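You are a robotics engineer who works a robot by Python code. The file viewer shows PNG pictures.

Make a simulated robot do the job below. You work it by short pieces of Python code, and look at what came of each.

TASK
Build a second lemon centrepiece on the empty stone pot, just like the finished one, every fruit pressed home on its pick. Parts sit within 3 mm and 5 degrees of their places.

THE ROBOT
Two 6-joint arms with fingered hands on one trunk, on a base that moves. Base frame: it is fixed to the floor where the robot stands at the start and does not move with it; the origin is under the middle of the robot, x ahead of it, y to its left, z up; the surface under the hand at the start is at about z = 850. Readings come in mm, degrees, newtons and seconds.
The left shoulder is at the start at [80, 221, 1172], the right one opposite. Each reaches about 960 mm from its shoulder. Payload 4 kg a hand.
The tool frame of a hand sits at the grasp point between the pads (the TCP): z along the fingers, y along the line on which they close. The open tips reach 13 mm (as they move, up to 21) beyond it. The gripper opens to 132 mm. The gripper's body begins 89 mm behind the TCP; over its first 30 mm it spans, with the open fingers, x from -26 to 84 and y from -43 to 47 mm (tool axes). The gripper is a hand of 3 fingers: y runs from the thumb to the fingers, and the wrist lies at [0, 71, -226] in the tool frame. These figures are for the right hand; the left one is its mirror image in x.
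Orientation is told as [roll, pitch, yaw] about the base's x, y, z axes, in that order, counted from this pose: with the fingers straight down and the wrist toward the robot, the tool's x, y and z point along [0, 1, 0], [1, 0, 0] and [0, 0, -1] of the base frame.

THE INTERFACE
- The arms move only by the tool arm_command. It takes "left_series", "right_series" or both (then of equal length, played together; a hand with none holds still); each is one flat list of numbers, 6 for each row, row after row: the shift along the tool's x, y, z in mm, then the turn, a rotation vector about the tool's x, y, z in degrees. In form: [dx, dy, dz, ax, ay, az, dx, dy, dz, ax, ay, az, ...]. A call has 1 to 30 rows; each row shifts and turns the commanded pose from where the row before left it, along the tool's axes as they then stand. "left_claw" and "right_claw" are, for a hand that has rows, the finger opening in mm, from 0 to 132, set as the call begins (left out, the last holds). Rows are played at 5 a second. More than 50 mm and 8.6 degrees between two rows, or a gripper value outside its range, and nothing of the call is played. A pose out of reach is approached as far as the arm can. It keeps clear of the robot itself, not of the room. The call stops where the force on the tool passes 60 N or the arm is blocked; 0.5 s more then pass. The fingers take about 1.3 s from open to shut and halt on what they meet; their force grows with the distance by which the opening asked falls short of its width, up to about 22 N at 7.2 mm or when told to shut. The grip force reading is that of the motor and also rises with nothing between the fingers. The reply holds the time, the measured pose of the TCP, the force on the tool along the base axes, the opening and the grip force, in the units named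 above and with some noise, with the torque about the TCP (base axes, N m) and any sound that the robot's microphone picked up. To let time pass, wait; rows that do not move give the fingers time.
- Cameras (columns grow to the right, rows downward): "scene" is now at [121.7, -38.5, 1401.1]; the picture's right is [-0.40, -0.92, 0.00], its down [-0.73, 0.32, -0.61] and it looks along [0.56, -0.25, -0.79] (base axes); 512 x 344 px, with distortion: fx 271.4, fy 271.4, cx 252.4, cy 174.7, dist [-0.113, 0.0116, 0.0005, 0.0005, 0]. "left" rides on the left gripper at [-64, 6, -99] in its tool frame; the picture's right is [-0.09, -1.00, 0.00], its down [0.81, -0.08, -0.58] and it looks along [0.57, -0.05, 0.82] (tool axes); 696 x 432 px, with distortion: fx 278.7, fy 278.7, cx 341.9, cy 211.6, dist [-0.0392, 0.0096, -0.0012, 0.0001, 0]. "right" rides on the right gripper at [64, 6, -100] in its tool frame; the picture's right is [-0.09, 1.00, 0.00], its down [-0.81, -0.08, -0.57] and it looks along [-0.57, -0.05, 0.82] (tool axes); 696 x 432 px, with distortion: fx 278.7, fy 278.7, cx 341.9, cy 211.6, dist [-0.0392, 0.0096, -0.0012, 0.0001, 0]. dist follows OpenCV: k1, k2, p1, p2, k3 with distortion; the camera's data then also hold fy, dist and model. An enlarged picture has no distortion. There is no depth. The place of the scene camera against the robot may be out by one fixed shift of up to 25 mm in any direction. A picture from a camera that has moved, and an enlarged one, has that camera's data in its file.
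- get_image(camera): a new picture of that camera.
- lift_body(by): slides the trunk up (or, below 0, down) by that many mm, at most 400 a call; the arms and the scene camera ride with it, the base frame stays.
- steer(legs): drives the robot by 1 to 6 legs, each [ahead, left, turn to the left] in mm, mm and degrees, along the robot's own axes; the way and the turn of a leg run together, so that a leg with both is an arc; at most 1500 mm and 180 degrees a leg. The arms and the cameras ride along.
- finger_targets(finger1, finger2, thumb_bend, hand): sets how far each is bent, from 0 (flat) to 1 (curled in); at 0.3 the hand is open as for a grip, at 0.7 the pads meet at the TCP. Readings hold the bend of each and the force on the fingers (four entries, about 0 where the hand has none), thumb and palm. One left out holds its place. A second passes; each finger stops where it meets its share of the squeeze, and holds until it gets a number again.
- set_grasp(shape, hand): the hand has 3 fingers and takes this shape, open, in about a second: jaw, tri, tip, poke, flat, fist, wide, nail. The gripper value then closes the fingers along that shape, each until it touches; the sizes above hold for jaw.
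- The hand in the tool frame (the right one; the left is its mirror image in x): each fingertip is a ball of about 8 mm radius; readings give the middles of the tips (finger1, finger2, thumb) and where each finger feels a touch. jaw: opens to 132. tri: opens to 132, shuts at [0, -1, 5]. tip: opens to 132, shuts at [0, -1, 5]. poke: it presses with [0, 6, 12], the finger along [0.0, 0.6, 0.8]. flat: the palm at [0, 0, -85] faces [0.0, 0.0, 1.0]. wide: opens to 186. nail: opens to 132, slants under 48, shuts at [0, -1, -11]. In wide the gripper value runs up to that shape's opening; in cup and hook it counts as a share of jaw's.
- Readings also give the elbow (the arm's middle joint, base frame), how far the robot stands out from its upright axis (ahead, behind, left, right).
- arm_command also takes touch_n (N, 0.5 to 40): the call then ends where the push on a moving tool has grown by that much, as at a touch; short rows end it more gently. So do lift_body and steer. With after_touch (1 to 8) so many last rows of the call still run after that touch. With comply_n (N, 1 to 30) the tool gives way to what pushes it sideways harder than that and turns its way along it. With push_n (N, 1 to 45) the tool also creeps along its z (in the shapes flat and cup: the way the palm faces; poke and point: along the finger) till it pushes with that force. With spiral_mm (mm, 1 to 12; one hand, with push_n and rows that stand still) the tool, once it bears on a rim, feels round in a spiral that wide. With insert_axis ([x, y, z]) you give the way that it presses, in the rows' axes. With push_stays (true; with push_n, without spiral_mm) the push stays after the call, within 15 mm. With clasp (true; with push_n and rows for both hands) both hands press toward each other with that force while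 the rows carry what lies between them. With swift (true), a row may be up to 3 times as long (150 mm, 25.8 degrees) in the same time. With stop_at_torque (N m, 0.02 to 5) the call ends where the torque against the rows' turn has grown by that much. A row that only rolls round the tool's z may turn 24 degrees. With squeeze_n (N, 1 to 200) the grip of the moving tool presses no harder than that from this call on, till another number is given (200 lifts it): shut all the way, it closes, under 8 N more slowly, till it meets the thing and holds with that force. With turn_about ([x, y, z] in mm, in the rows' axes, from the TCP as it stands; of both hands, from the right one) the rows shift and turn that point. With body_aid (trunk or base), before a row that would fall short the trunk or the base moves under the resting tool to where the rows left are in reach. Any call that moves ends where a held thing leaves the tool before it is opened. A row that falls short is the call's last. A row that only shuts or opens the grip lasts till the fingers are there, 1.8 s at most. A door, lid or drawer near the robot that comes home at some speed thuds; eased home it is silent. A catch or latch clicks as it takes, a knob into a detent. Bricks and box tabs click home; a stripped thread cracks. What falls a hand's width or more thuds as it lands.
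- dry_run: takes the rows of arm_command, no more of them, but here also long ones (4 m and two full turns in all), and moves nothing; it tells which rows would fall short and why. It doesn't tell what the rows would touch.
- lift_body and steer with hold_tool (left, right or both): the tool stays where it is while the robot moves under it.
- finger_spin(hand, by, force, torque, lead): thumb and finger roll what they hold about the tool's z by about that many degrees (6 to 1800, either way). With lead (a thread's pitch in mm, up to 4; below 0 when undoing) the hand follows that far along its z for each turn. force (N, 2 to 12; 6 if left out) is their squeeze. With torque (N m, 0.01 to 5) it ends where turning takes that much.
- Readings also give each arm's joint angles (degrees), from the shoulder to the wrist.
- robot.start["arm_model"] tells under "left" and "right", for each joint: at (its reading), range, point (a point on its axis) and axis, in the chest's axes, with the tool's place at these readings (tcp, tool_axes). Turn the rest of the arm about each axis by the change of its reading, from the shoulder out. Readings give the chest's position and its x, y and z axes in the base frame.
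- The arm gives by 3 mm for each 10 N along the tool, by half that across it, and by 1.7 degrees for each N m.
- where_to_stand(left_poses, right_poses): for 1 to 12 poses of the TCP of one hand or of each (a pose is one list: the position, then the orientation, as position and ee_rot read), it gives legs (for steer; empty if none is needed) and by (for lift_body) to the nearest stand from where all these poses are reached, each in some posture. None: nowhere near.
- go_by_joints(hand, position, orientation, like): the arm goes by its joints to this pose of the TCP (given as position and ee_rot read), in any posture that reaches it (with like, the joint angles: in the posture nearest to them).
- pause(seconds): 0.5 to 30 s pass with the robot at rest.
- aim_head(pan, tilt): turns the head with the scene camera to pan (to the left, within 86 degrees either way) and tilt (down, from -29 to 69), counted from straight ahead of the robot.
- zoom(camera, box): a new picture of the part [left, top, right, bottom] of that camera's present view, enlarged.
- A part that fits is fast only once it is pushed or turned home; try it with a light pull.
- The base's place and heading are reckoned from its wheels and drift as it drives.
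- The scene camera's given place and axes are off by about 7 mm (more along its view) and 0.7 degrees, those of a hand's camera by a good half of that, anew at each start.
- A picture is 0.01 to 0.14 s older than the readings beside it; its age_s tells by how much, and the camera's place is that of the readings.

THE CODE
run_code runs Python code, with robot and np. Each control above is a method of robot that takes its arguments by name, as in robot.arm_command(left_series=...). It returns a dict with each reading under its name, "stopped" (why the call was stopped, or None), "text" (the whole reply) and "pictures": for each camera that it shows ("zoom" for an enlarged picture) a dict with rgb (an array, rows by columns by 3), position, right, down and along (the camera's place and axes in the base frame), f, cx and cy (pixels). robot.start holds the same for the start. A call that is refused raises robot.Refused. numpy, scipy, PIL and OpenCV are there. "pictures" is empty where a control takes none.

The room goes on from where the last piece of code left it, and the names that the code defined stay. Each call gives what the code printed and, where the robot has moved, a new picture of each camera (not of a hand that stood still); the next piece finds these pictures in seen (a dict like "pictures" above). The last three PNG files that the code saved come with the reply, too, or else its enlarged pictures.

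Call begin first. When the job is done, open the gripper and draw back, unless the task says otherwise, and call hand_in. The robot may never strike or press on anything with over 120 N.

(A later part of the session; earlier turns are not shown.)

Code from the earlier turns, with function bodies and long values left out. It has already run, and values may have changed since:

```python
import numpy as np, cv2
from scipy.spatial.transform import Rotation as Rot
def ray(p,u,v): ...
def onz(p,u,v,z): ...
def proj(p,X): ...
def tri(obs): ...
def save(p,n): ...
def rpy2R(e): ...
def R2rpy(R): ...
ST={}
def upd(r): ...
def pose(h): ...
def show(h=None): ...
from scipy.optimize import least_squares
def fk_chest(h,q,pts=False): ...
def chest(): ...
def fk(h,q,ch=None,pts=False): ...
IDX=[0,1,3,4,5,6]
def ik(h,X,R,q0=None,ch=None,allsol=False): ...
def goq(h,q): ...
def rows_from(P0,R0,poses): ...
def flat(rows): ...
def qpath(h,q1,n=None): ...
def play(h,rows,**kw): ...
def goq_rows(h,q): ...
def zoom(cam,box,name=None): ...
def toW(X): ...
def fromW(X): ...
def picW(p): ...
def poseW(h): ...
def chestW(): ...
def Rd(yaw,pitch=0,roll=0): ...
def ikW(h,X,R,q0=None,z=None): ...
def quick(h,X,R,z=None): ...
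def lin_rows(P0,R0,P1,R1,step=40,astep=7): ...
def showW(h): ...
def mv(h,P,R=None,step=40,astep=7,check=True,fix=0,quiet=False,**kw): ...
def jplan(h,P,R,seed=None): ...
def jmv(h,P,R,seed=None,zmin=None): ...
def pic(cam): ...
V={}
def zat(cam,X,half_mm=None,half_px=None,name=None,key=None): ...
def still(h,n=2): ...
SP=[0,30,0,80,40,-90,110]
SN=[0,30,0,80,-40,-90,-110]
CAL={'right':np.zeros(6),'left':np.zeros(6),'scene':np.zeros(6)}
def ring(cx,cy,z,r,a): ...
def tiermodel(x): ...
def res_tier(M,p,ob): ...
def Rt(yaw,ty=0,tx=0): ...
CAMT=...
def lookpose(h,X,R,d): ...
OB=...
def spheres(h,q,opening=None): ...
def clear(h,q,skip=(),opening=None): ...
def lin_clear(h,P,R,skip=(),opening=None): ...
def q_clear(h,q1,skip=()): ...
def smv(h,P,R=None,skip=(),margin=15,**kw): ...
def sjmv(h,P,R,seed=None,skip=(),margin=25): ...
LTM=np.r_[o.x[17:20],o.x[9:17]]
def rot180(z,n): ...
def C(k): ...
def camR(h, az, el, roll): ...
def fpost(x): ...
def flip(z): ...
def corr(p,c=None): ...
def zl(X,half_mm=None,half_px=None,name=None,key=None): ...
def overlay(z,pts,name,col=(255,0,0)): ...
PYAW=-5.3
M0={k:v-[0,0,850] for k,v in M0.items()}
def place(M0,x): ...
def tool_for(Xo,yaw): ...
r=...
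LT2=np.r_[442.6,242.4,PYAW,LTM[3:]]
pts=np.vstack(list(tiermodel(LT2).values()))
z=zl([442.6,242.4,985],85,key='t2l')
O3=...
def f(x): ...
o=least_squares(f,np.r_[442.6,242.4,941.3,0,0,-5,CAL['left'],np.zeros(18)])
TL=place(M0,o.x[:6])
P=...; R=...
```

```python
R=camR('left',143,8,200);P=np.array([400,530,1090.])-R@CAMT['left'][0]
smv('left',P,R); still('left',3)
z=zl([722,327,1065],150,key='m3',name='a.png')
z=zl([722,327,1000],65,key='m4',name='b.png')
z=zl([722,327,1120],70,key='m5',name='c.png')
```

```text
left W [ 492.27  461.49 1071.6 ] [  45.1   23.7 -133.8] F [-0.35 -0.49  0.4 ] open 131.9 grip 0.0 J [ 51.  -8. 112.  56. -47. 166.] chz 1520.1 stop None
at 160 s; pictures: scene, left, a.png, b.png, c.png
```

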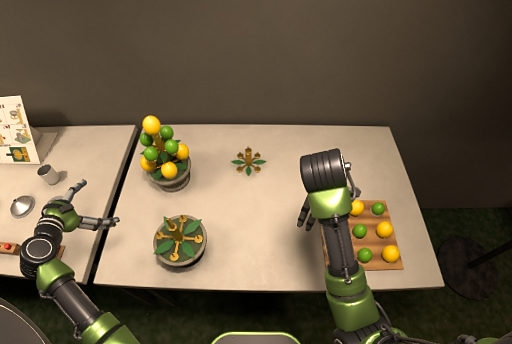

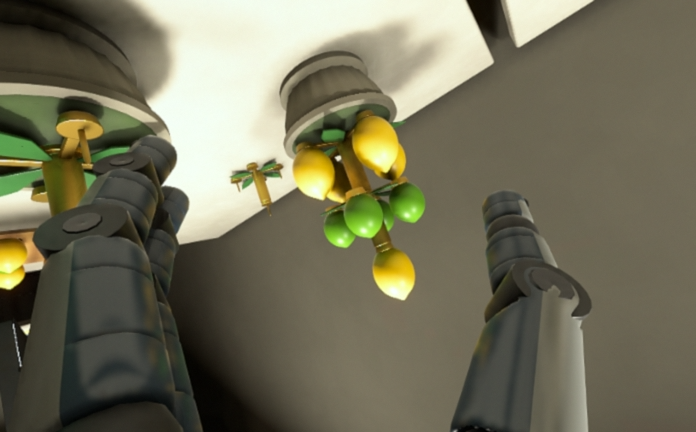

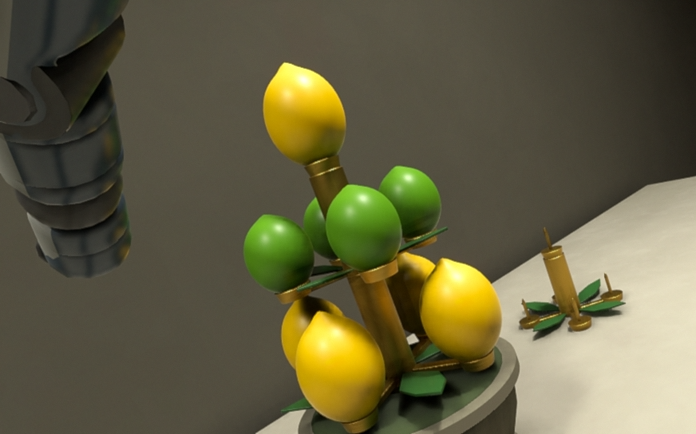

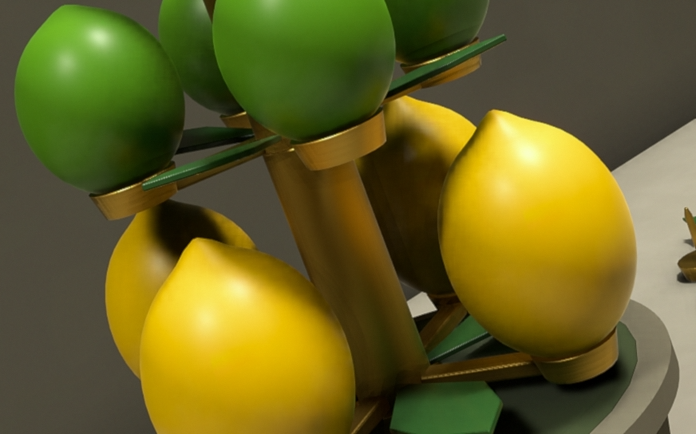

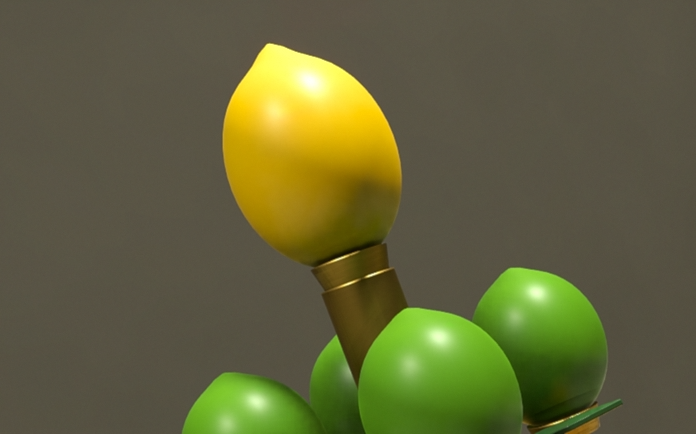

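```python
print('top tip',tri([(C('m3'),285,63),(C('m2'),57,17)]))
print('lemon near',tri([(C('m3'),320,312),(C('m2'),58,219)]))
print('lemon right',tri([(C('m3'),442,259),(C('m2'),194,204),(C('m1'),361,241)]))
print('lime front',tri([(C('m3'),349,185),(C('m2'),110,131)]))
print('lime right',tri([(C('m3'),399,166),(C('m1'),311,352)]))
def seg(z,kind):
    hsv=cv2.cvtColor(z['rgb'],cv2.COLOR_RGB2HSV).astype(int); H,S_,Vv=hsv[...,0],hsv[...,1],hsv[...,2]
    if kind=='lemon': m=(H>=15)&(H<=34)&(S_>150)&(Vv>60)
    else: m=(H>=35)&(H<=65)&(S_>120)&(Vv>25)
    return m.astype(np.uint8)
smv('right',[486,-200,1060],Rd(110)); 
mv('right',[420,-290,1050],Rd(90)); still('right',3)
z=zat('right',[486,-352,890],130,key='f1',name='a.png')
```

```text
top tip (array([ 673.53,  362.22, 1161.72]), [1.25, 1.25])
lemon near (array([ 723.7 ,  373.45, 1016.58]), [1.28, 1.28])
lemon right (array([ 670.82,  301.84, 1019.97]), [2.43, 2.55, 0.95])
lime front (array([ 685.61,  342.87, 1086.84]), [0.0, 0.0])
lime right (array([ 710.75,  280.01, 1086.  ]), [0.38, 0.38])
right W [ 487.31 -198.3  1060.5 ] [ -0.1  -0.3 110.2] F [-0.46 -0.29 -0.6 ] open 131.3 grip 0.1 J [ -12.    6.  113.  -42. -108. -115.] chz 1520.1 stop None
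right W [ 420.25 -287.03 1050.9 ] [ 0.3  0.  90.1] F [0.97 0.65 0.2 ] open 131.3 grip 0.0 J [  -0.   -2.  121.  -44. -112. -110.] chz 1520.1 stop None
at 164 s; pictures: scene, right, a.png
```

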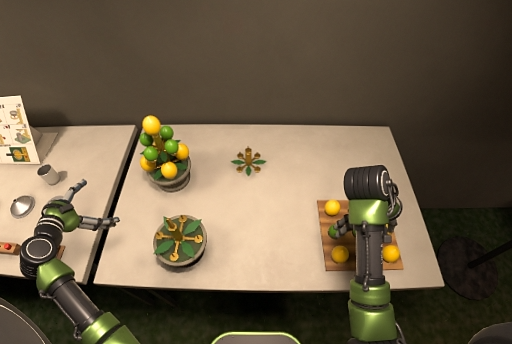

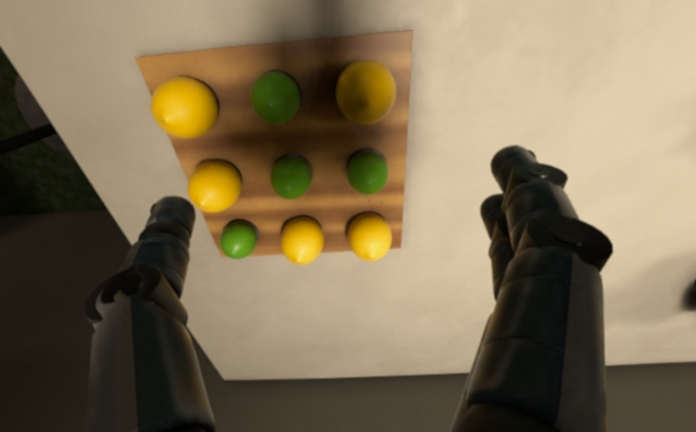

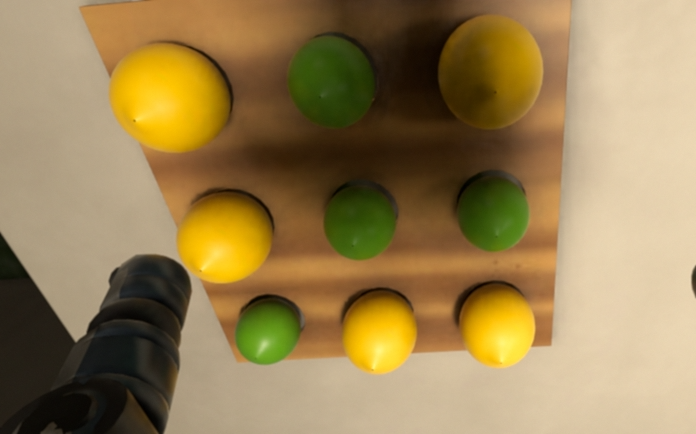

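```python
FC=np.array([486,-352,895.])
R=Rt(90,-25);P=lookpose('right',FC,R,330);print(P,lin_clear('right',P,R))
R=Rt(130,25);P=lookpose('right',FC,R,330);print(P,lin_clear('right',P,R))
smv('right',P,R); still('right',3); z=zat('right',FC,140,key='f2',name='a.png')
R=Rt(100,-22);P=lookpose('right',FC,R,340);print(P,lin_clear('right',P,R))
smv('right',P,R); still('right',3); z=zat('right',FC,115,key='f3',name='b.png')
```

```text
[ 301.4  -341.5   997.19] (69.4, 'fruit', 'finger')
[ 448.32 -369.91 1102.1 ] (107.1, 'fruit', 'finger')
right W [ 448.41 -374.   1101.2 ] [ 25.    0.1 129.7] F [-0.39  0.65  0.4 ] open 131.3 grip 0.0 J [   6.    8.  114.  -44. -100. -162.] chz 1520.1 stop None
[ 299.58 -373.7  1012.18] (81.9, 'fruit', 'thumb')
Traceback (most recent call last):
  File "code46", line 7, in <module>
    smv('right',P,R); still('right',3); z=zat('right',FC,115,key='f3',name='b.png')
    ~~~^^^^^^^^^^^^^
  File "code28", line 53, in smv
    return mv(h,P,R,**kw)
  File "code21", line 15, in mv
    if 'every row is in reach' not in t: raise RuntimeError(t)
                                         ^^^^^^^^^^^^^^^^^^^^^
RuntimeError: right hand would fall short: row 7, 8 (row 7: the arm would meet the robot's body; short by 22.0 mm and 7.0 degrees; no clear posture reaches the last pose from here; it does with the base 100.0 mm ahead and 0.0 to the left; it does with the tool turned by [14.0, 1.0, 4.0] degrees about the base axes; with body_aid the robot looks for a place from which the rows are in reach)
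right fingertips at the last pose, as now bent (base frame): [[161.0, -188.0, 1003.0], [177.0, -204.0, 1012.0], [65.0, -303.0, 1008.0]]
at 167 s; pictures: scene, right, a.png
```

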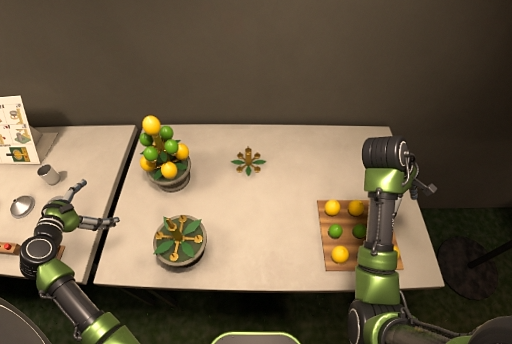

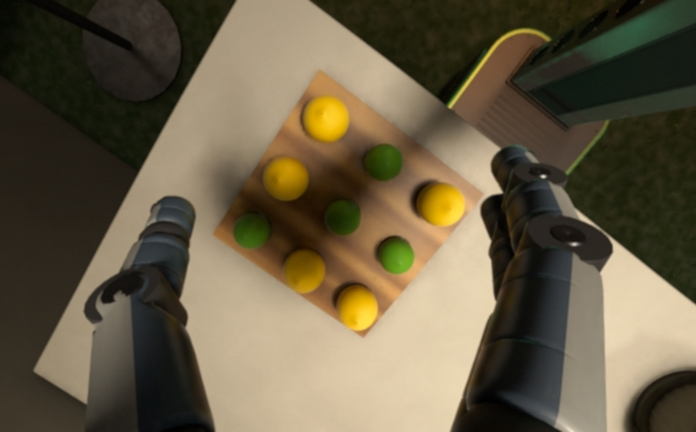

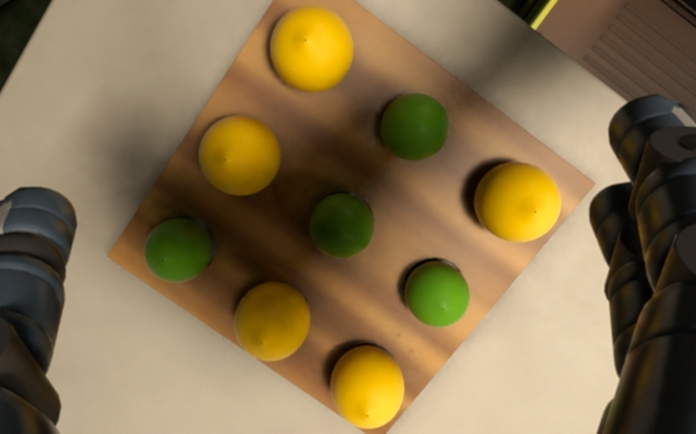

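```python
p=picW(seen['right']); lamp=onz(p,133,48,20); print('lamp',lamp)
OB['lamp']=[(lamp[0],lamp[1],40,0,2500)]
R=Rt(150,-22);P=lookpose('right',FC,R,340);print(P,lin_clear('right',P,R))
smv('right',P,R); still('right',3); z=zat('right',FC,125,key='f3',name='b.png')
for k,pp in dict(f1=[(170,95),(490,70),(400,150),(300,170),(360,220),(450,90)],f2=[(270,320),(300,270),(340,225),(460,160)]).items():
    hsv=cv2.cvtColor(V[k]['rgb'],cv2.COLOR_RGB2HSV); print([hsv[v,u].tolist() for u,v in pp])
```

```text
lamp [  578.  -1404.2    20. ]
[ 382.79 -508.75 1012.18] (-999, 'noik', 0.5714285714285714)
Traceback (most recent call last):
  File "code47", line 5, in <module>
    smv('right',P,R); still('right',3); z=zat('right',FC,125,key='f3',name='b.png')
    ~~~^^^^^^^^^^^^^
  File "code28", line 52, in smv
    if c[0]<margin: raise RuntimeError(f'clearance {c}')
                    ^^^^^^^^^^^^^^^^^^^^^^^^^^^^^^^^^^^^
RuntimeError: clearance (-999, 'noik', 0.5714285714285714)
at 167 s; pictures: none, as the robot has not moved
```

```python
for yaw in(135,128,120,112):
    R=Rt(yaw,-20);P=lookpose('right',FC,R,330);c=lin_clear('right',P,R);print(yaw,P,c)
    if c[0]>20:
        try: smv('right',P,R); break
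        except RuntimeError as e: print(str(e)[:150])
still('right',3); z=zat('right',FC,125,key='f3',name='b.png')
for k,pp in dict(f1=[(170,95),(490,70),(400,150),(300,170),(360,220),(450,90)],f2=[(270,320),(300,270),(340,225),(460,160)]).items():
    hsv=cv2.cvtColor(V[k]['rgb'],cv2.COLOR_RGB2HSV); print([hsv[v,u].tolist() for u,v in pp])
```

```text
135 [ 354.84 -468.31 1012.89] (-999, 'noik', 0.8571428571428571)
128 [ 341.64 -451.46 1012.89] (-999, 'noik', 1.0)
120 [ 329.2  -430.4  1012.89] (71.0, 'fruit', 'thumb')
right W [ 329.33 -427.65 1012.4 ] [-19.9  -0.2 120.2] F [ 0.02 -0.14 -0.2 ] open 131.3 grip 0.0 J [  51.  -20.  128.   11.  -65. -165.] chz 1520.0 stop None
[[23, 228, 255], [22, 253, 115], [15, 212, 47], [17, 204, 65], [42, 238, 75], [20, 251, 60]]
[[22, 253, 123], [15, 181, 69], [42, 243, 41], [14, 99, 134]]
at 170 s; pictures: scene, right, b.png
```

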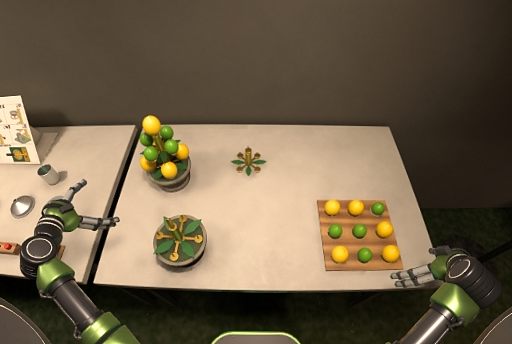

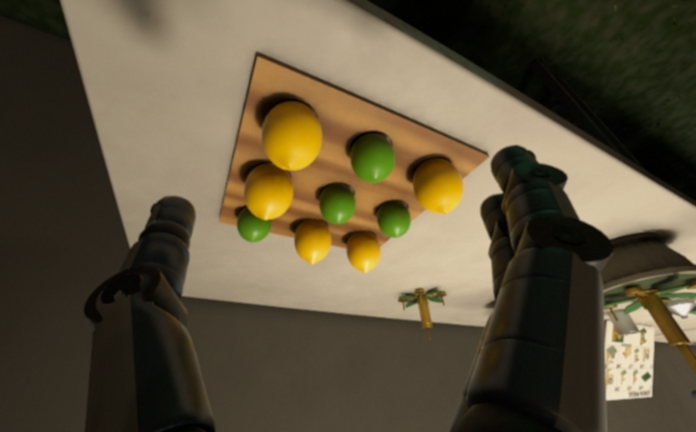

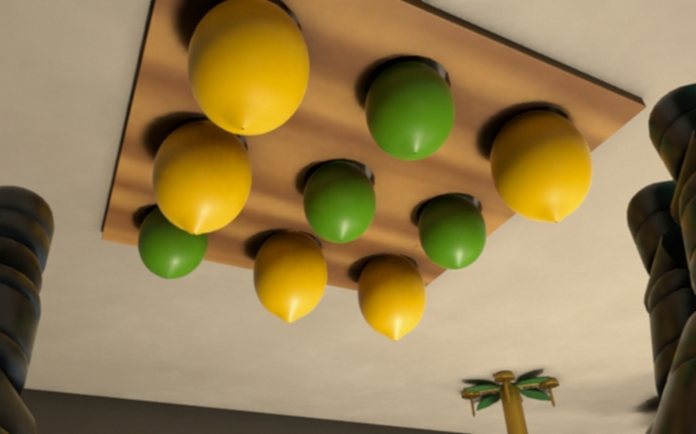

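```python
def seg(z,kind):
    hsv=cv2.cvtColor(cv2.GaussianBlur(z['rgb'],(3,3),0),cv2.COLOR_RGB2HSV).astype(int); H,S_,Vv=hsv[...,0],hsv[...,1],hsv[...,2]
    if kind=='lemon': m=(H>=19)&(H<=32)&(S_>150)&(Vv>35)
    else: m=(H>=34)&(H<=65)&(S_>120)&(Vv>15)
    m=m.astype(np.uint8)
    cs,_=cv2.findContours(m,cv2.RETR_EXTERNAL,cv2.CHAIN_APPROX_NONE)
    return m,cs
def rays(p,uv):
    uv=np.array(uv,float); d=np.array(p['along'])[None]+((uv[:,0]-p['cx'])/p['f'])[:,None]*p['right']+((uv[:,1]-p['cy'])/p['f'])[:,None]*p['down']
    return d/np.linalg.norm(d,axis=1)[:,None]
def ell_res(p,D,c,a,h,ax=(0,0)):
    Rm=Rot.from_euler('xy',ax,degrees=True).as_matrix(); s=np.array([1/a,1/a,1/h])
    o=((p['position']-c)@Rm)*s; d=(D@Rm)*s; d/=np.linalg.norm(d,axis=1)[:,None]
    return (np.linalg.norm(np.cross(o,d),axis=1)-1)*a
def contour_pts(z,kind,c,a,h,tol):
    m,cs=seg(z,kind); p=corr(z); P=np.vstack([k[:,0] for k in cs if len(k)>60]).astype(float)
    H,Wd=m.shape; P=P[(P[:,0]>1)&(P[:,1]>1)&(P[:,0]<Wd-2)&(P[:,1]<H-2)]
    D=rays(p,P); k=np.abs(ell_res(p,D,c,a,h))<tol
    return p,D[k],P[k]
def fit_fruit(zs,kind,c,a,h,free=True,tols=(9,4,2,1.2)):
    x=np.r_[c,a,h]
    for tol in tols:
        data=[contour_pts(z,kind,x[:3],x[3],x[4],tol) for z in zs]
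        def f(y): return np.r_[np.concatenate([ell_res(p,D,y[:3],y[3],y[4]) for p,D,_ in data]),(y[3:]-[a,h])*(0.5 if free else 100)]
        o=least_squares(f,x,loss='soft_l1',f_scale=.4); x=o.x
    return x,np.median(np.abs(o.fun)),data
KIND={(0,0):'lemon',(0,1):'lime',(0,2):'lemon',(1,0):'lime',(1,1):'lime',(1,2):'lemon',(2,0):'lemon',(2,1):'lemon',(2,2):'lime'}
dots={(0,0):[(494,92),(535,211)],(0,2):[(134,121),(305,40),(243,128)],(0,1):[(323,91),None,(416,151)],(1,2):[(209,256),(226,158)],(2,1):[(375,361),(261,341),(290,323)],(2,0):[(504,358),(366,416),(395,341)]}
FR={}
for (i,j),kind in KIND.items():
    c=onz(C('f2'),*{(0,0):(517,202),(0,1):(414,126),(0,2):(312,48),(1,0):(437,293),(1,1):(342,225),(1,2):(240,155),(2,0):(367,387),(2,1):(272,320),(2,2):(179,249)}[i,j],885)
    x,e,d=fit_fruit([V['f1'],V['f2'],V['f3']],kind,c,26 if kind=='lemon' else 22,33 if kind=='lemon' else 26)
    FR[i,j]=x; print((i,j),kind,x,round(e,2),tri([(C(k),*uv) for k,uv in zip(['f1','f2','f3'],dots[i,j]) if uv]) if (i,j) in dots else '')
```

```text
(0, 0) lemon [ 410.33 -264.08  887.56   25.51   25.48] 0.46 (array([ 410.5 , -264.14,  920.07]), [0.74, 0.74])
(0, 1) lime [ 409.22 -346.27  878.54   21.22   19.29] 0.38 (array([ 409.34, -347.02,  899.8 ]), [1.66, 1.66])
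(0, 2) lemon [ 408.33 -432.14  882.9    25.74   32.13] 0.52 (array([ 408.44, -432.8 ,  919.44]), [0.81, 0.81, 0.39])
(1, 0) lime [ 493.8  -265.46  880.44   20.68   19.07] 0.47 
(1, 1) lime [ 492.04 -350.4   879.43   20.29   21.51] 0.41 
(1, 2) lemon [ 493.17 -433.42  881.79   25.94   33.08] 0.46 (array([ 495.41, -437.76,  899.39]), [0.2, 0.2])
(2, 0) lemon [ 578.23 -265.51  886.71   24.99   27.7 ] 0.43 (array([ 580.94, -265.25,  917.11]), [2.77, 0.98, 2.35])
(2, 1) lemon [ 578.47 -350.54  881.83   25.59   31.85] 0.43 (array([ 577.08, -350.32,  917.66]), [3.61, 1.84, 2.52])
(2, 2) lime [ 577.67 -435.1   874.71   20.82   24.86] 0.42
at 170 s; pictures: none, as the robot has not moved
```

```python
import matplotlib; matplotlib.use('Agg'); import matplotlib.pyplot as plt
print('top disc',tri([(C('m3'),324,163),(C('m1'),346,372)]))
print('lemon right',tri([(C('m4'),494,110),(C('m1'),361,241)]))
print('lime right',tri([(C('m5'),514,267),(C('m1'),311,352)]))
print('lime front',tri([(C('m5'),410,308),(C('m1'),409,345)]))
def profile(z,kind,cxy,box):
    m,cs=seg(z,kind); p=corr(z); P=np.vstack([k[:,0] for k in cs if len(k)>60]).astype(float)
    P=P[(P[:,0]>box[0])&(P[:,1]>box[1])&(P[:,0]<box[2])&(P[:,1]<box[3])]
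    D=rays(p,P); o=p['position']; t=((np.array(cxy)-o[:2])@D[:,:2].T)/(D[:,:2]**2).sum(1); X=o+D*t[:,None]
    r=(X[:,0]-cxy[0])*D[:,1]-(X[:,1]-cxy[1])*D[:,0]
    return r/np.hypot(D[:,0],D[:,1]),X[:,2]
MC=tri([(C('m3'),324,163),(C('m1'),346,372)])[0]
fig,ax=plt.subplots(1,2,figsize=(11,6))
r,zz=profile(V['m5'],'lemon',MC[:2],(200,20,420,300)); ax[0].plot(r,zz,'.',ms=2); ax[0].set_aspect(1); ax[0].grid(); LEM=(r,zz)
LC=tri([(C('m5'),514,267),(C('m1'),311,352)])[0]
r,zz=profile(V['m5'],'lime',LC[:2],(470,250,640,432)); ax[1].plot(r,zz,'.',ms=2); ax[1].set_aspect(1); ax[1].grid(); LIM=(r,zz)
fig.savefig('a.png',dpi=80)
im=V['f1']['rgb'].copy()
for kind in('lemon','lime'): cv2.drawContours(im,seg(V['f1'],kind)[1],-1,(255,0,0),1)
save(im,'b.png')
```

```text
Traceback (most recent call last):
  File "code50", line 2, in <module>
    import matplotlib; matplotlib.use('Agg'); import matplotlib.pyplot as plt
    ^^^^^^^^^^^^^^^^^
ModuleNotFoundError: No module named 'matplotlib'
at 170 s; pictures: none, as the robot has not moved
```

```python
print('top disc',tri([(C('m3'),324,163),(C('m1'),346,372)]))
print('lemon right',tri([(C('m4'),494,110),(C('m1'),361,241)]))
print('lime right',tri([(C('m5'),514,267),(C('m1'),311,352)]))
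def profile(z,kind,cxy,box):
    m,cs=seg(z,kind); p=corr(z); P=np.vstack([k[:,0] for k in cs if len(k)>60]).astype(float)
    P=P[(P[:,0]>box[0])&(P[:,1]>box[1])&(P[:,0]<box[2])&(P[:,1]<box[3])]
    D=rays(p,P); o=p['position']; t=((np.array(cxy)-o[:2])@D[:,:2].T)/(D[:,:2]**2).sum(1); X=o+D*t[:,None]
    r=(X[:,0]-cxy[0])*D[:,1]-(X[:,1]-cxy[1])*D[:,0]
    return r/np.hypot(D[:,0],D[:,1]),X[:,2]
MC=tri([(C('m3'),324,163),(C('m1'),346,372)])[0]
LC=tri([(C('m5'),514,267),(C('m1'),311,352)])[0]
for kind,c,box in(('lemon',MC,(200,20,420,300)),('lime',LC,(470,250,640,432))):
    r,zz=profile(V['m5'],kind,c[:2],box)
    print(kind,zz.max())
    for z in np.arange(zz.max(),zz.min(),-3):
        k=np.abs(zz-z)<.25
        if k.any(): print(round(zz.max()-z),round(r[k].min(),1),round(r[k].max(),1),round((r[k].max()-r[k].min())/2,2))
im=V['f1']['rgb'].copy()
for kind in('lemon','lime'): cv2.drawContours(im,seg(V['f1'],kind)[1],-1,(255,0,0),1)
save(im,'b.png')
```

```text
top disc (array([ 729.9 ,  326.63, 1106.05]), [0.29, 0.29])
lemon right (array([ 672.05,  303.45, 1020.13]), [0.95, 0.95])
lime right (array([ 711.55,  280.66, 1086.53]), [0.73, 0.73])
lemon 1178.4464513799462
0 -2.9 -2.5 0.2
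3 -7.0 -0.8 3.09
6 -11.1 -1.2 4.97
9 -15.6 -0.2 7.71
12 -18.6 14.3 16.47
15 -21.1 17.9 19.5
18 -23.0 20.4 21.7
21 -24.5 21.9 23.2
24 -25.6 23.4 24.51
27 -26.4 24.3 25.37
30 -27.3 24.9 26.09
33 -27.8 25.4 26.62
36 -28.0 25.7 26.85
39 -28.1 25.8 26.97
42 -28.0 25.5 26.76
45 -27.6 25.0 26.29
48 -27.1 24.5 25.77
51 -26.0 23.8 24.91
54 -25.1 22.6 23.83
57 -23.7 20.7 22.21
60 -21.9 18.9 20.38
63 -19.4 16.5 17.96
66 -16.5 13.6 15.06
69 -12.9 9.7 11.34
72 -13.2 10.3 11.77
75 -12.3 9.8 11.07
78 -13.2 10.3 11.74
81 10.3 10.3 0.0
84 10.5 10.5 0.0
87 10.3 10.5 0.06
lime 1087.8164946006177
0 -2.2 -0.8 0.69
3 -9.0 5.4 7.2
6 -13.7 10.9 12.28
9 -17.0 14.1 15.53
12 -19.5 16.6 18.03
15 18.1 18.1 0.0
18 19.4 19.4 0.0
21 20.2 20.2 0.0
24 20.9 20.9 0.0
27 21.2 21.2 0.0
30 21.2 21.3 0.06
33 20.9 20.9 0.0
36 20.2 20.2 0.0
39 18.8 18.8 0.0
42 16.0 16.7 0.37
45 14.5 14.6 0.06
48 12.4 12.4 0.0
51 -16.6 10.0 13.29
57 9.5 13.6 2.05
at 170 s; pictures: b.png
```

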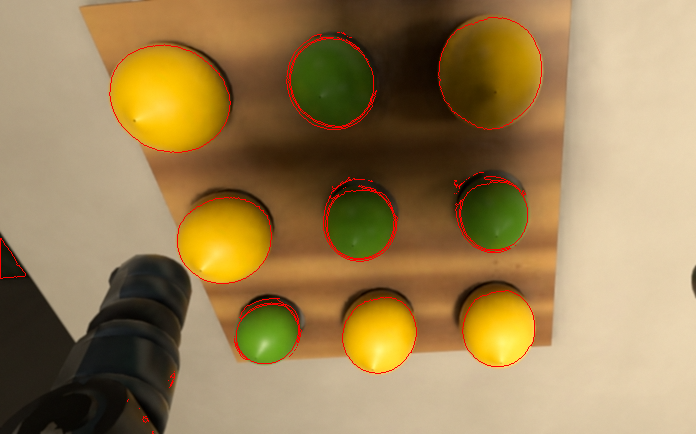

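```python
r,zz=profile(V['m4'],'lemon',[672.05,303.45],(430,100,650,340)); k=np.abs(zz-981)<2; print('lower lemon radius in model',(r[k].max()-r[k].min())/2)
SH={'lemon':(26.5,33.5),'lime':(21.0,26.0)}
for (i,j),kind in KIND.items():
    c=FR[i,j][:3].copy(); c[2]=882 if kind=='lemon' else 876
    out=[]
    x,e,d=fit_fruit([V['f1'],V['f2'],V['f3']],kind,c,*SH[kind],free=False,tols=(4,2.5,2))
    FR[i,j]=x; print((i,j),kind,x,round(e,2))
OB['model']=[(730,326,92,850,1022),(730,326,75,850,1090),(730,326,28,850,1180)]
for k,yaw,ty,seed in[(3,175.6,0,SN),(0,265.6,0,SP),(2,265.6,12,SP),(2,110,0,SN),(1,175.6,12,SN),(1,195,10,SN),(1,265,0,SP)]:
    for cz in(1520,1470):
        print(k,yaw,ty,cz,[ [q[IDX].round(0).tolist() for q in ikW('right',np.r_[TL['t'][k][:2],z],Rt(yaw,ty),seed,cz)] for z in(985,1060)])
```

```text
lower lemon radius in model 0.15190361154068022
(0, 0) lemon [ 411.13 -263.48  880.28   26.13   33.5 ] 0.56
(0, 1) lime [ 409.66 -347.41  873.49   21.     26.  ] 0.67
(0, 2) lemon [ 408.65 -432.32  881.5    26.09   33.5 ] 0.55
(1, 0) lime [ 495.64 -263.98  873.52   20.84   26.  ] 0.58
(1, 1) lime [ 494.78 -349.2   873.12   21.     26.  ] 0.43
(1, 2) lemon [ 493.33 -433.56  881.51   26.14   33.5 ] 0.53
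(2, 0) lemon [ 580.34 -265.3   879.56   26.17   33.5 ] 0.53
(2, 1) lemon [ 579.71 -350.59  879.33   26.15   33.5 ] 0.47
(2, 2) lime [ 577.54 -435.25  873.86   21.     26.  ] 0.49
3 175.6 0 1520 [[[-54.0, 19.0, 83.0, -34.0, -80.0, -122.0]], [[-54.0, 21.0, 93.0, -33.0, -90.0, -129.0]]]
3 175.6 0 1470 [[[-54.0, 20.0, 90.0, -33.0, -87.0, -127.0]], [[-54.0, 24.0, 97.0, -33.0, -96.0, -133.0]]]
0 265.6 0 1520 [[[-42.0, 31.0, 63.0, 29.0, -66.0, 132.0]], [[-42.0, 32.0, 74.0, 27.0, -77.0, 137.0]]]
0 265.6 0 1470 [[[-42.0, 32.0, 71.0, 28.0, -73.0, 136.0]], [[-42.0, 34.0, 79.0, 27.0, -83.0, 141.0]]]
2 265.6 12 1520 [[[-58.0, 14.0, 89.0, 11.0, -63.0, 146.0]], [[-57.0, 17.0, 98.0, 10.0, -74.0, 148.0]]]
2 265.6 12 1470 [[[-57.0, 16.0, 95.0, 10.0, -70.0, 147.0]], [[-57.0, 20.0, 103.0, 10.0, -82.0, 149.0]]]
2 110 0 1520 [[], []]
2 110 0 1470 [[], []]
1 175.6 12 1520 [[[-62.0, 57.0, 15.0, -44.0, -70.0, -103.0]], [[-62.0, 48.0, 45.0, -41.0, -86.0, -118.0]]]
1 175.6 12 1470 [[[-62.0, 49.0, 40.0, -41.0, -82.0, -115.0]], [[-62.0, 48.0, 53.0, -41.0, -92.0, -123.0]]]
1 195 10 1520 [[[-62.0, 41.0, 46.0, -37.0, -67.0, -129.0]], [[-62.0, 40.0, 60.0, -35.0, -78.0, -137.0]]]
1 195 10 1470 [[[-62.0, 40.0, 56.0, -35.0, -75.0, -134.0]], [[-62.0, 41.0, 66.0, -34.0, -84.0, -141.0]]]
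1 265 0 1520 [[[-51.0, 33.0, 61.0, 24.0, -61.0, 140.0]], [[-51.0, 34.0, 72.0, 22.0, -72.0, 145.0]]]
1 265 0 1470 [[[-51.0, 33.0, 69.0, 23.0, -69.0, 144.0]], [[-51.0, 36.0, 77.0, 22.0, -79.0, 148.0]]]
at 170 s; pictures: none, as the robot has not moved
```

```python
R=camR('left',112,9,185);P=lookpose('left',[443,241,995],R,310); print(P,lin_clear('left',P,R))
smv('left',P,R)
OB['fruit']=[(FR[k][0],FR[k][1],27,850,921 if KIND[k]=='lemon' else 903) for k in FR]
def hover_measure(key,yaw,ty=0,zh=960,name='a.png'):
    c=FR[key][:3]; kind=KIND[key]
    smv('right',[c[0],c[1],zh],Rt(yaw,ty),right_claw=90,margin=10); still('right',3)
    z=zat('right',c,48,key='h')
    zc=881.5 if kind=='lemon' else 874.5
    x=np.r_[c[:2],26.3 if kind=='lemon' else 21]; h=SH[kind][1]
    for tol in(6,2.5,1.2):
        p,D,Pp=contour_pts(z,kind,np.r_[x[:2],zc],x[2],h,tol)
        o=least_squares(lambda y: ell_res(p,D,np.r_[y[:2],zc],y[2],h),x,loss='soft_l1',f_scale=.3); x=o.x
    im=z['rgb'].copy(); im[Pp[:,1].astype(int),Pp[:,0].astype(int)]=(255,0,0)
    zz=dict(z);zz['rgb']=im; overlay(zz,[[x[0],x[1],919.8 if kind=='lemon' else 901.5]],name,(0,0,255))
    print('fruit at',x,'resid',np.median(np.abs(o.fun)).round(2),'n',len(Pp),'prev',c)
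    return x[:2]
smv('right',[400,-300,1020],Rd(125))
c=hover_measure((0,0),135)
```

```text
[ 372.5   417.59 1022.15] (78.8, 'low', 'finger')
left W [ 373.24  419.29 1023.2 ] [  45.1    8.7 -162.5] F [-0.13  0.34  0.  ] open 131.9 grip 0.1 J [ 64.  -4. 105.  63. -89. 154.] chz 1520.0 stop None
right W [ 400.12 -300.96 1020.1 ] [ -0.1   0.3 125. ] F [-0.34 -0.13 -0.4 ] open 131.3 grip 0.1 J [   5.  -13.  126.  -30.  -85. -135.] chz 1520.5 stop None
right W [ 410.24 -265.92  960.  ] [  0.2  -0.2 134.7] F [-0.24  0.18 -1.9 ] open 97.0 grip 3.3 J [  -0.  -15.  118.  -28.  -74. -134.] chz 1520.5 stop None
fruit at [ 409.76 -262.56   26.29] resid 0.17 n 756 prev [ 411.13 -263.48  880.28]
at 175 s; pictures: scene, right, left, a.png
```

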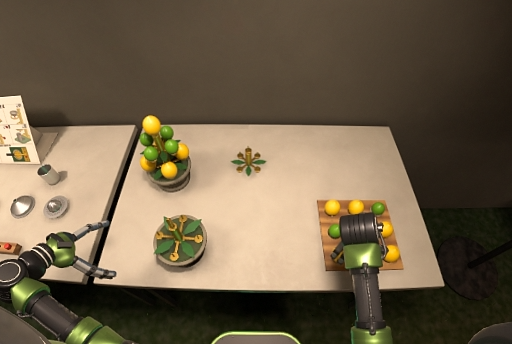

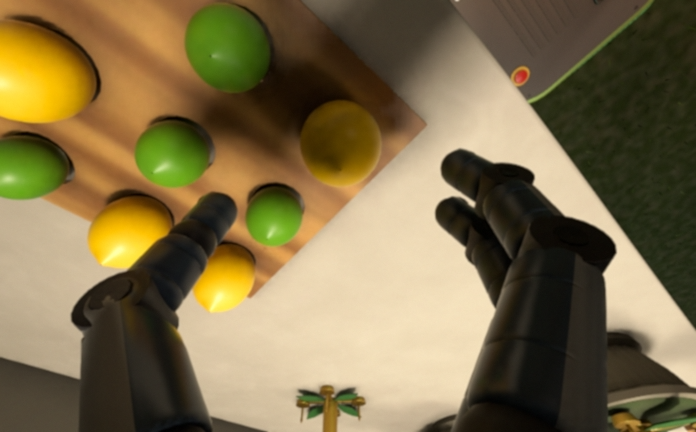

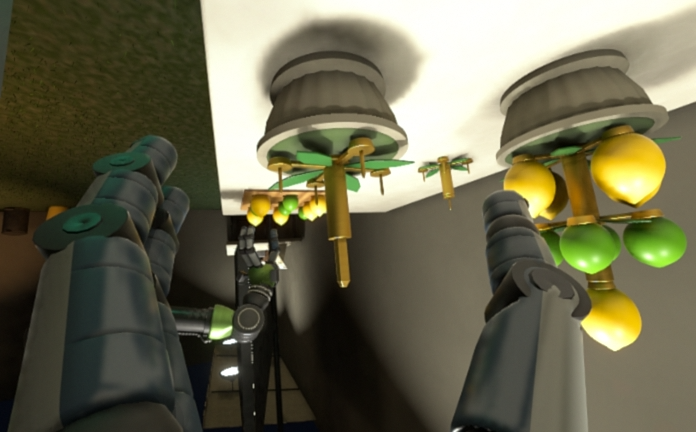

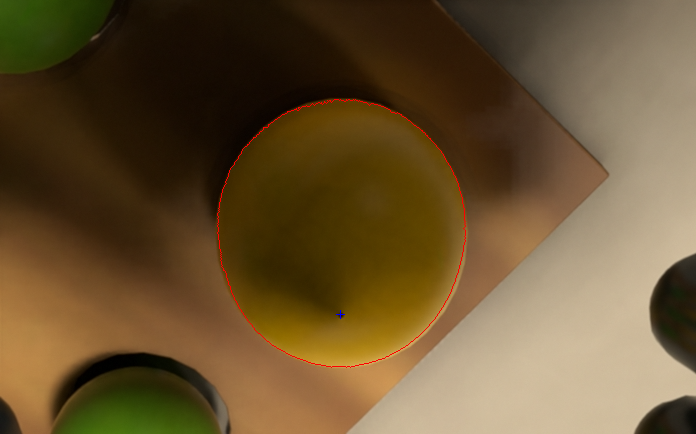

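```python
def descend(h,X,R,zs,step=4,**kw):
    for z in zs:
        r=mv(h,[X[0],X[1],z],R,step=step,quiet=True,check=False,**kw)
        if r['stopped']: break
    showW(h); return r
c=np.array([410.0,-262.8])
play('right',np.zeros((3,6)),right_claw=74,squeeze_n=200)
r=descend('right',c,Rd(135),[930,905,895,889.5],step=5,touch_n=4)
print(ST['right_fingertips'])
r=play('right',np.zeros((8,6)),right_claw=0,squeeze_n=6)
showW('right'); print(ST['right_fingertips'],ST['right_finger forces'],ST.get('right_touch'))
r=play('right',np.zeros((4,6)),right_claw=0,squeeze_n=20)
showW('right'); print(ST['right_fingertips'],ST['right_finger forces'],ST.get('right_touch'))
z=zat('right',np.r_[c,890],45,key='h2'); overlay(z,[[*c,919.8]],'a.png',(0,0,255))
```

```text
right W [ 410.6  -263.22  888.2 ] [ -0.1   0.2 134.7] F [-0.71  0.39 -0.6 ] open 73.4 grip 0.1 J [  -1.  -15.  106.  -31.  -64. -127.] chz 1520.5 stop None
[[12.6, 44.7, 5.2], [-11.6, 45.1, 5.7], [0.2, -46.1, 4.2]]
right W [ 411.41 -264.66  889.7 ] [ -0.1   0.2 134.8] F [ 0.55  0.59 -0.6 ] open 46.2 grip 5.4 J [  -1.  -15.  106.  -31.  -64. -127.] chz 1520.5 stop None
[[12.0, 31.3, 5.4], [-12.0, 30.9, 5.6], [0.0, -31.4, 4.3]] [2.1, 2.4, 0.0, 0.1, 4.6, 0.0] [[8.8, 25.8, 6.0], [-8.1, 26.5, 5.3], [-0.2, -24.7, 4.3]]
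right W [ 411.41 -264.66  889.6 ] [  0.    0.2 134.8] F [-0.89 -0.71 -0.1 ] open 44.1 grip 20.5 J [  -1.  -15.  106.  -31.  -64. -127.] chz 1520.5 stop None
[[11.8, 30.0, 5.3], [-12.0, 29.6, 4.6], [0.7, -28.6, 3.2]] [8.7, 8.6, 0.1, 0.0, 17.7, 0.1] [[9.3, 25.2, 5.6], [-8.4, 25.2, 5.0], [0.2, -23.1, 3.3]]
at 186 s; pictures: scene, right, a.png
```

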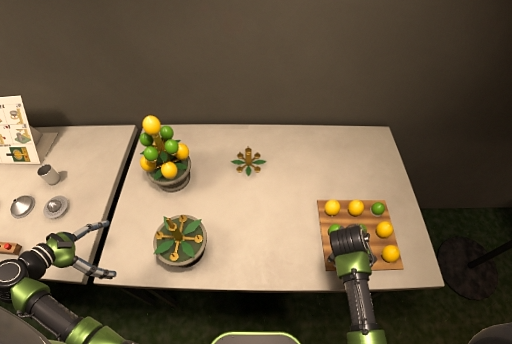

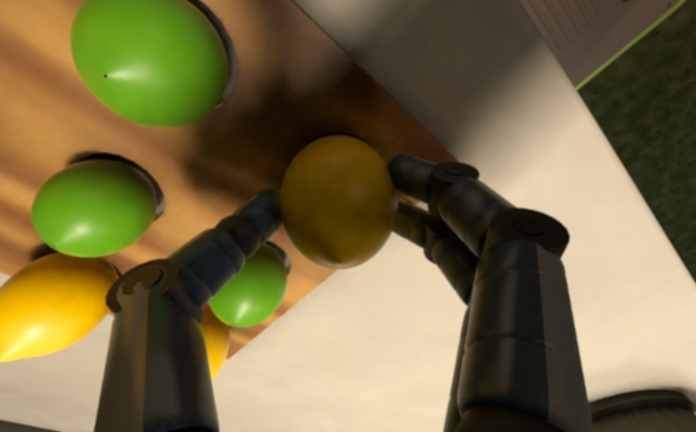

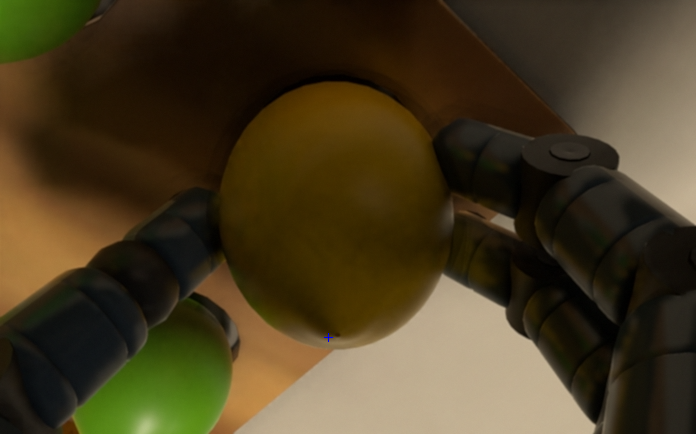

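```python
P,R=poseW('right'); CMD=P.copy()
play('right',[[0,0,-6,0,0,0]]*5+[[0,0,-15,0,0,0]]*4); CMD=CMD+R@[0,0,-90]
print(CMD); 
for i in range(5):
    print(ST['clock'],poseW('right')[0]-CMD); still('right',2)
for d in([3,0,0],[-3,0,0],[0,1,0],[0,1,0],[0,-2,0]):
    play('right',[[*(R.T@d),0,0,0]]); CMD=CMD+d
    a=poseW('right')[0]-CMD; still('right',4); print(d,a,poseW('right')[0]-CMD)
print(ST['right_fingertips'],ST['right_finger forces'])
```

```text
[ 411.18 -264.44  979.6 ]
188.2 [-3.18 -0.47 -3.7 ]
188.6 [-3.15 -0.61 -3.5 ]
189.1 [-3.15 -0.61 -3.6 ]
189.6 [-3.23 -0.56 -3.6 ]
190.1 [-3.23 -0.56 -3.6 ]
[3, 0, 0] [-3.01 -0.55 -3.9 ] [-2.82 -0.44 -3.8 ]
[-3, 0, 0] [-1.98  1.   -2.4 ] [-1.57  0.71 -2.1 ]
[0, 1, 0] [-1.51 -0.21 -2.1 ] [-2.4  1.3 -2.4]
[0, 1, 0] [-1.65  0.99 -1.8 ] [-1.55  1.29 -1.8 ]
[0, -2, 0] [-1.68  1.41 -2.4 ] [-1.72  1.19 -2.5 ]
[[12.2, 29.1, 5.3], [-11.8, 29.0, 5.6], [-0.6, -29.9, 2.5]] [8.4, 8.6, 0.0, 0.1, 17.4, 0.0]
at 198 s; pictures: scene, right
```

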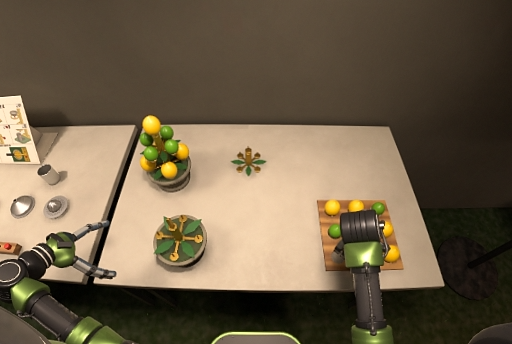

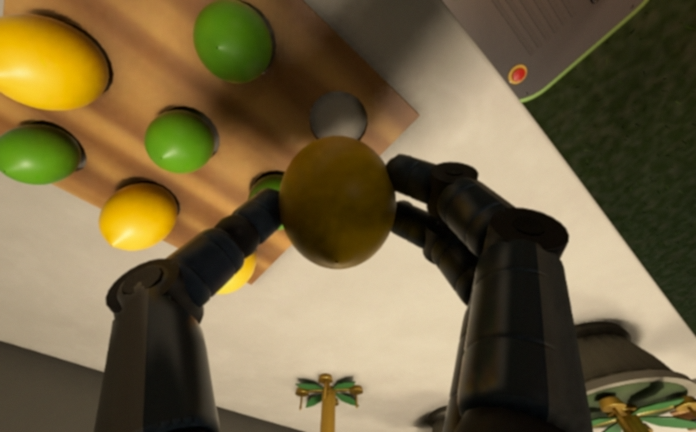

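```python
def fine(h,P,R,tol=.5,n=6):
    P=np.array(P,float)
    for i in range(n):
        P0,R0=poseW(h); e=P-P0; a=np.degrees(Rot.from_matrix(R0.T@R).magnitude())
        if np.linalg.norm(e[:2])<tol and abs(e[2])<1.0 and a<.4: break
        rows=lin_rows(P0,R0,P,R); 
        if np.linalg.norm(e)<3: rows*=.7
        r=play(h,np.r_[rows,np.zeros((1,6))])
        if r['stopped']: raise RuntimeError(r['stopped'])
    showW(h)
PK=TL['t'].copy()
smv('right',[420,-200,1070],Rd(140))
smv('right',[PK[3,0],PK[3,1]-40,1070],Rd(175.6))
smv('right',[PK[3,0],PK[3,1],1035],Rd(175.6),skip=('low',),margin=5,step=10); fine('right',[PK[3,0],PK[3,1],1035],Rd(175.6))
P,R=poseW('right')
zr=zat('right',P+R@[0,0,8],40,key='hr',name='a.png')
zl_=zl(P+R@[0,0,22],52,key='hl',name='b.png')
```

```text
right W [ 420.99 -199.07 1071.4 ] [  0.   -0.3 139.9] F [-0.26 -0.18 -1.2 ] open 44.1 grip 19.7 J [ -12.   -8.  131.  -30.  -95. -138.] chz 1520.5 stop None
right W [ 437.24  137.69 1072.3 ] [  0.2   0.  175.7] F [ 0.47  0.65 -0.8 ] open 43.9 grip 19.9 J [ -52.   16.  102.  -32.  -92. -133.] chz 1521.0 stop None
right W [ 437.15  183.   1035.2 ] [  0.1   0.  175.7] F [ 0.75  0.69 -0.3 ] open 43.9 grip 20.2 J [ -55.   20.   90.  -33.  -87. -126.] chz 1521.0 stop None
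right W [ 436.54  181.47 1034.2 ] [  0.    0.1 175.7] F [ 0.37 -0.51 -0.5 ] open 43.9 grip 20.1 J [ -55.   20.   91.  -34.  -87. -126.] chz 1521.0 stop None
at 208 s; pictures: scene, right, a.png, b.png
```

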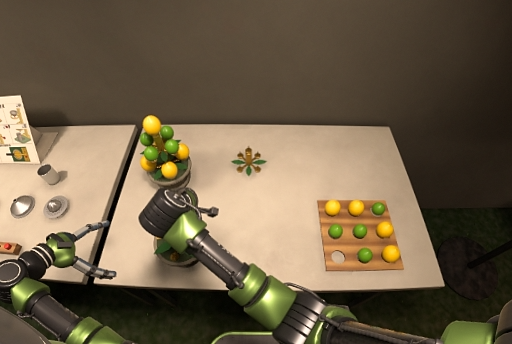

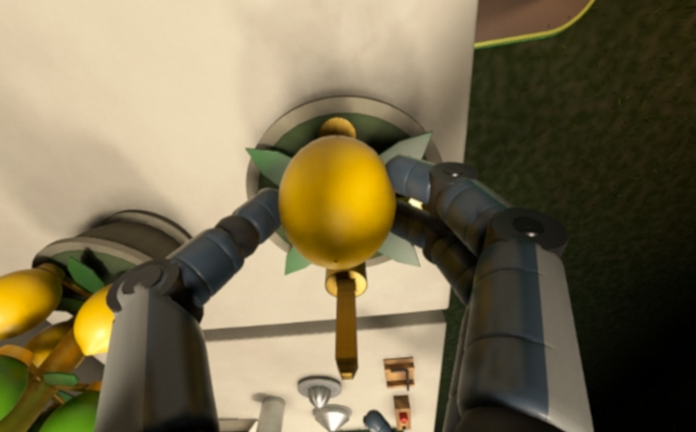

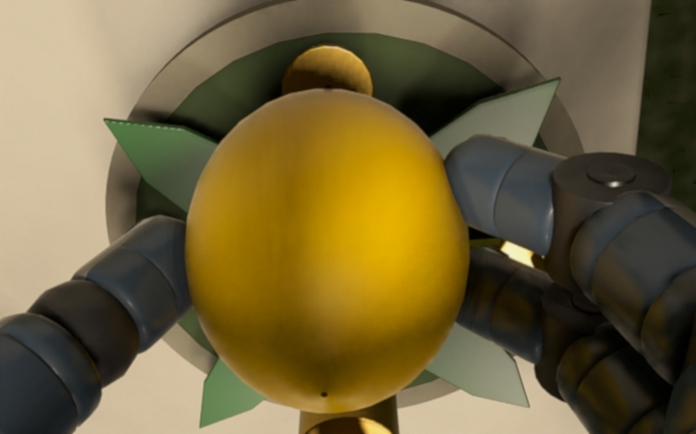

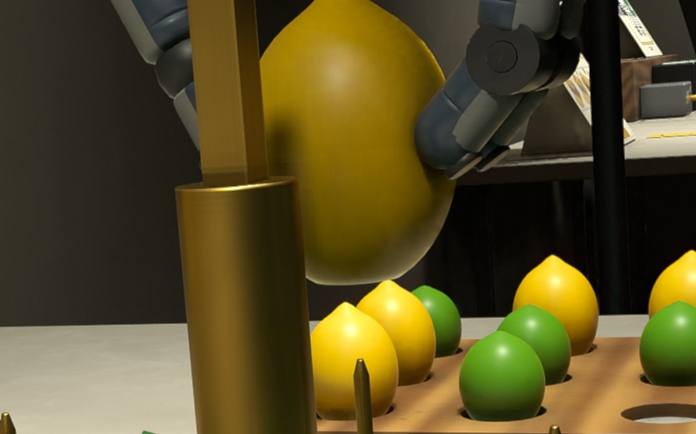

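```python
from scipy.ndimage import map_coordinates
GEO={'lemon':dict(a=26.7,h=33.5,bot=31.3,tip=38.7),'lime':dict(a=21.2,h=26.,bot=24.,tip=27.5)}
def axR(ax): return Rot.from_euler('xy',ax,degrees=True).as_matrix()
def sil(p,c,a,h,ax,n=120):
    Rm=axR(ax); s=np.array([a,a,h]); o=((p['position']-c)@Rm)/s; d=np.linalg.norm(o); u=o/d
    e1=np.cross(u,[0,0,1.]);e1/=np.linalg.norm(e1);e2=np.cross(u,e1); t=np.linspace(0,2*np.pi,n,endpoint=False)
    L=(u/d+np.sqrt(1-1/d**2)*(np.outer(np.cos(t),e1)+np.outer(np.sin(t),e2)))*s
    uv=proj(p,L@Rm.T+c); tg=np.roll(uv,-1,0)-np.roll(uv,1,0); nr=np.c_[tg[:,1],-tg[:,0]]; nr/=np.linalg.norm(nr,axis=1)[:,None]
    nr*=np.sign(((uv-uv.mean(0))*nr).sum(1))[:,None]
    return uv,nr,L
def edges(z,p,kind,c,a,ax,w_mm):
    g=GEO[kind]; uv,nr,L=sil(p,c,a,g['h'],ax); k=(L[:,2]<g['h']*.86)&(L[:,2]>-g['h']*.88); uv,nr=uv[k],nr[k]
    if 'lab' not in z: z['lab']=cv2.GaussianBlur(cv2.cvtColor(z['rgb'],cv2.COLOR_RGB2LAB).astype(np.float32),(0,0),1.0)
    ppm=p['f']/((c-p['position'])@p['along']); s=np.arange(-w_mm*ppm,w_mm*ppm+.1,.5); H,Wd=z['rgb'].shape[:2]
    Q=uv[:,None]+s[None,:,None]*nr[:,None]
    I=np.stack([map_coordinates(z['lab'][...,i],[Q[...,1],Q[...,0]],order=1,mode='nearest') for i in range(3)],-1)
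    G=np.linalg.norm(np.gradient(I,axis=1),axis=2); j=G.argmax(1); E=Q[np.arange(len(j)),j]
    ok=(G.max(1)>1.0)&(j>0)&(j<len(s)-1)&(E[:,0]>2)&(E[:,1]>2)&(E[:,0]<Wd-3)&(E[:,1]<H-3)
    return E[ok]
def finddot(z,uv,rad=28):
    g=cv2.cvtColor(z['rgb'],cv2.COLOR_RGB2GRAY).astype(np.float32); g=np.log(g+8)
    s=cv2.GaussianBlur(g,(0,0),1.6); bh=cv2.morphologyEx(s,cv2.MORPH_CLOSE,cv2.getStructuringElement(cv2.MORPH_ELLIPSE,(13,13)))-s
    Y,X=np.mgrid[:g.shape[0],:g.shape[1]]; bh[(X-uv[0])**2+(Y-uv[1])**2>rad**2]=0
    v,u=np.unravel_index(bh.argmax(),bh.shape); return (u,v),float(bh.max())
def fit_hand(kind,zr,zL,c0,dot=None,ltip=None,lpts=(),ax0=(0,0),names=('a.png','b.png')):
    g=GEO[kind]; x=np.r_[c0,ax0,g['a'],0,0]; pr=corr(zr)
    def PL(x): return corr(corr(zL),np.r_[x[6:8],0,0,0,0])
    def tip(x): return x[:3]+axR(x[3:5])[:,2]*g['tip']
    if dot is None:
        dot,sc=finddot(zr,proj(pr,tip(x))[0]); print('dot',dot,round(sc,2))
    mr=np.linalg.norm(c0-pr['position'])/pr['f']; 
    if zL is not None: ml=np.linalg.norm(c0-zL['position'])/zL['f']
    for w in(3.5,2,1.2,1.0):
        Er=edges(zr,pr,kind,x[:3],x[5],x[3:5],w); El=edges(zL,PL(x),kind,x[:3],x[5],x[3:5],w) if zL is not None else None
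        def f(y):
            out=[ell_res(pr,rays(pr,Er),y[:3],y[5],g['h'],y[3:5]),[(y[5]-g['a'])*1,y[6]*.4,y[7]*.4,y[3]*.03,y[4]*.03]]
            if dot is not False: out.append(np.repeat((proj(pr,tip(y))[0]-dot)*mr,8))
            if zL is not None:
                pl=PL(y); out.append(ell_res(pl,rays(pl,El),y[:3],y[5],g['h'],y[3:5]))
                if ltip is not None: out.append(np.repeat((proj(pl,tip(y))[0]-ltip)*ml,6))
                for X,uv in lpts: out.append(np.repeat((proj(pl,X)[0]-uv)*ml,6))
            return np.concatenate(out)
        o=least_squares(f,x,loss='cauchy',f_scale=.3); x=o.x
    bot=x[:3]-axR(x[3:5])[:,2]*g['bot']
    for z,p,E,n in[(zr,pr,Er,names[0])]+([(zL,PL(x),El,names[1])] if zL is not None else []):
        im=z['rgb'].copy()
        for u,v in sil(p,x[:3],x[5],g['h'],x[3:5],90)[0]: cv2.circle(im,(int(round(u)),int(round(v))),1,(255,0,0),-1)
        for u,v in proj(p,np.vstack([tip(x),bot,PK])): cv2.drawMarker(im,(int(round(u)),int(round(v))),(0,120,255),cv2.MARKER_CROSS,9,1)
        save(im,n)
    P,R=zr['tool']
    print('centre',x[:3],'tilt',x[3:5],'a',x[5].round(2),'Loff',x[6:8],'bottom',bot,'med',np.median(np.abs(o.fun)).round(2),'in tool',R.T@(x[:3]-P))
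    return dict(bot=R.T@(bot-P),ax=R.T@axR(x[3:5])[:,2],R=R)
def shots(kind,ty=0):
    P,R=poseW('right'); c=P+R@[0,0,7]
    zr=zat('right',c,40 if kind=='lemon' else 33,key='hr'); zL=zl(c-[0,0,10],58 if kind=='lemon' else 50,key='hl')
    return zr,zL,c
zr,zL,c=shots('lemon')
G=fit_hand('lemon',zr,zL,c)
```

```text
dot (np.int64(324), np.int64(390)) 0.5
centre [ 436.62  179.92 1029.81] tilt [ 0.1 -0.6] a 24.92 Loff [0.1  1.89] bottom [436.95 179.97 998.51] med 0.12 in tool [ 1.54 -0.2   4.39]
at 208 s; pictures: a.png, b.png
```

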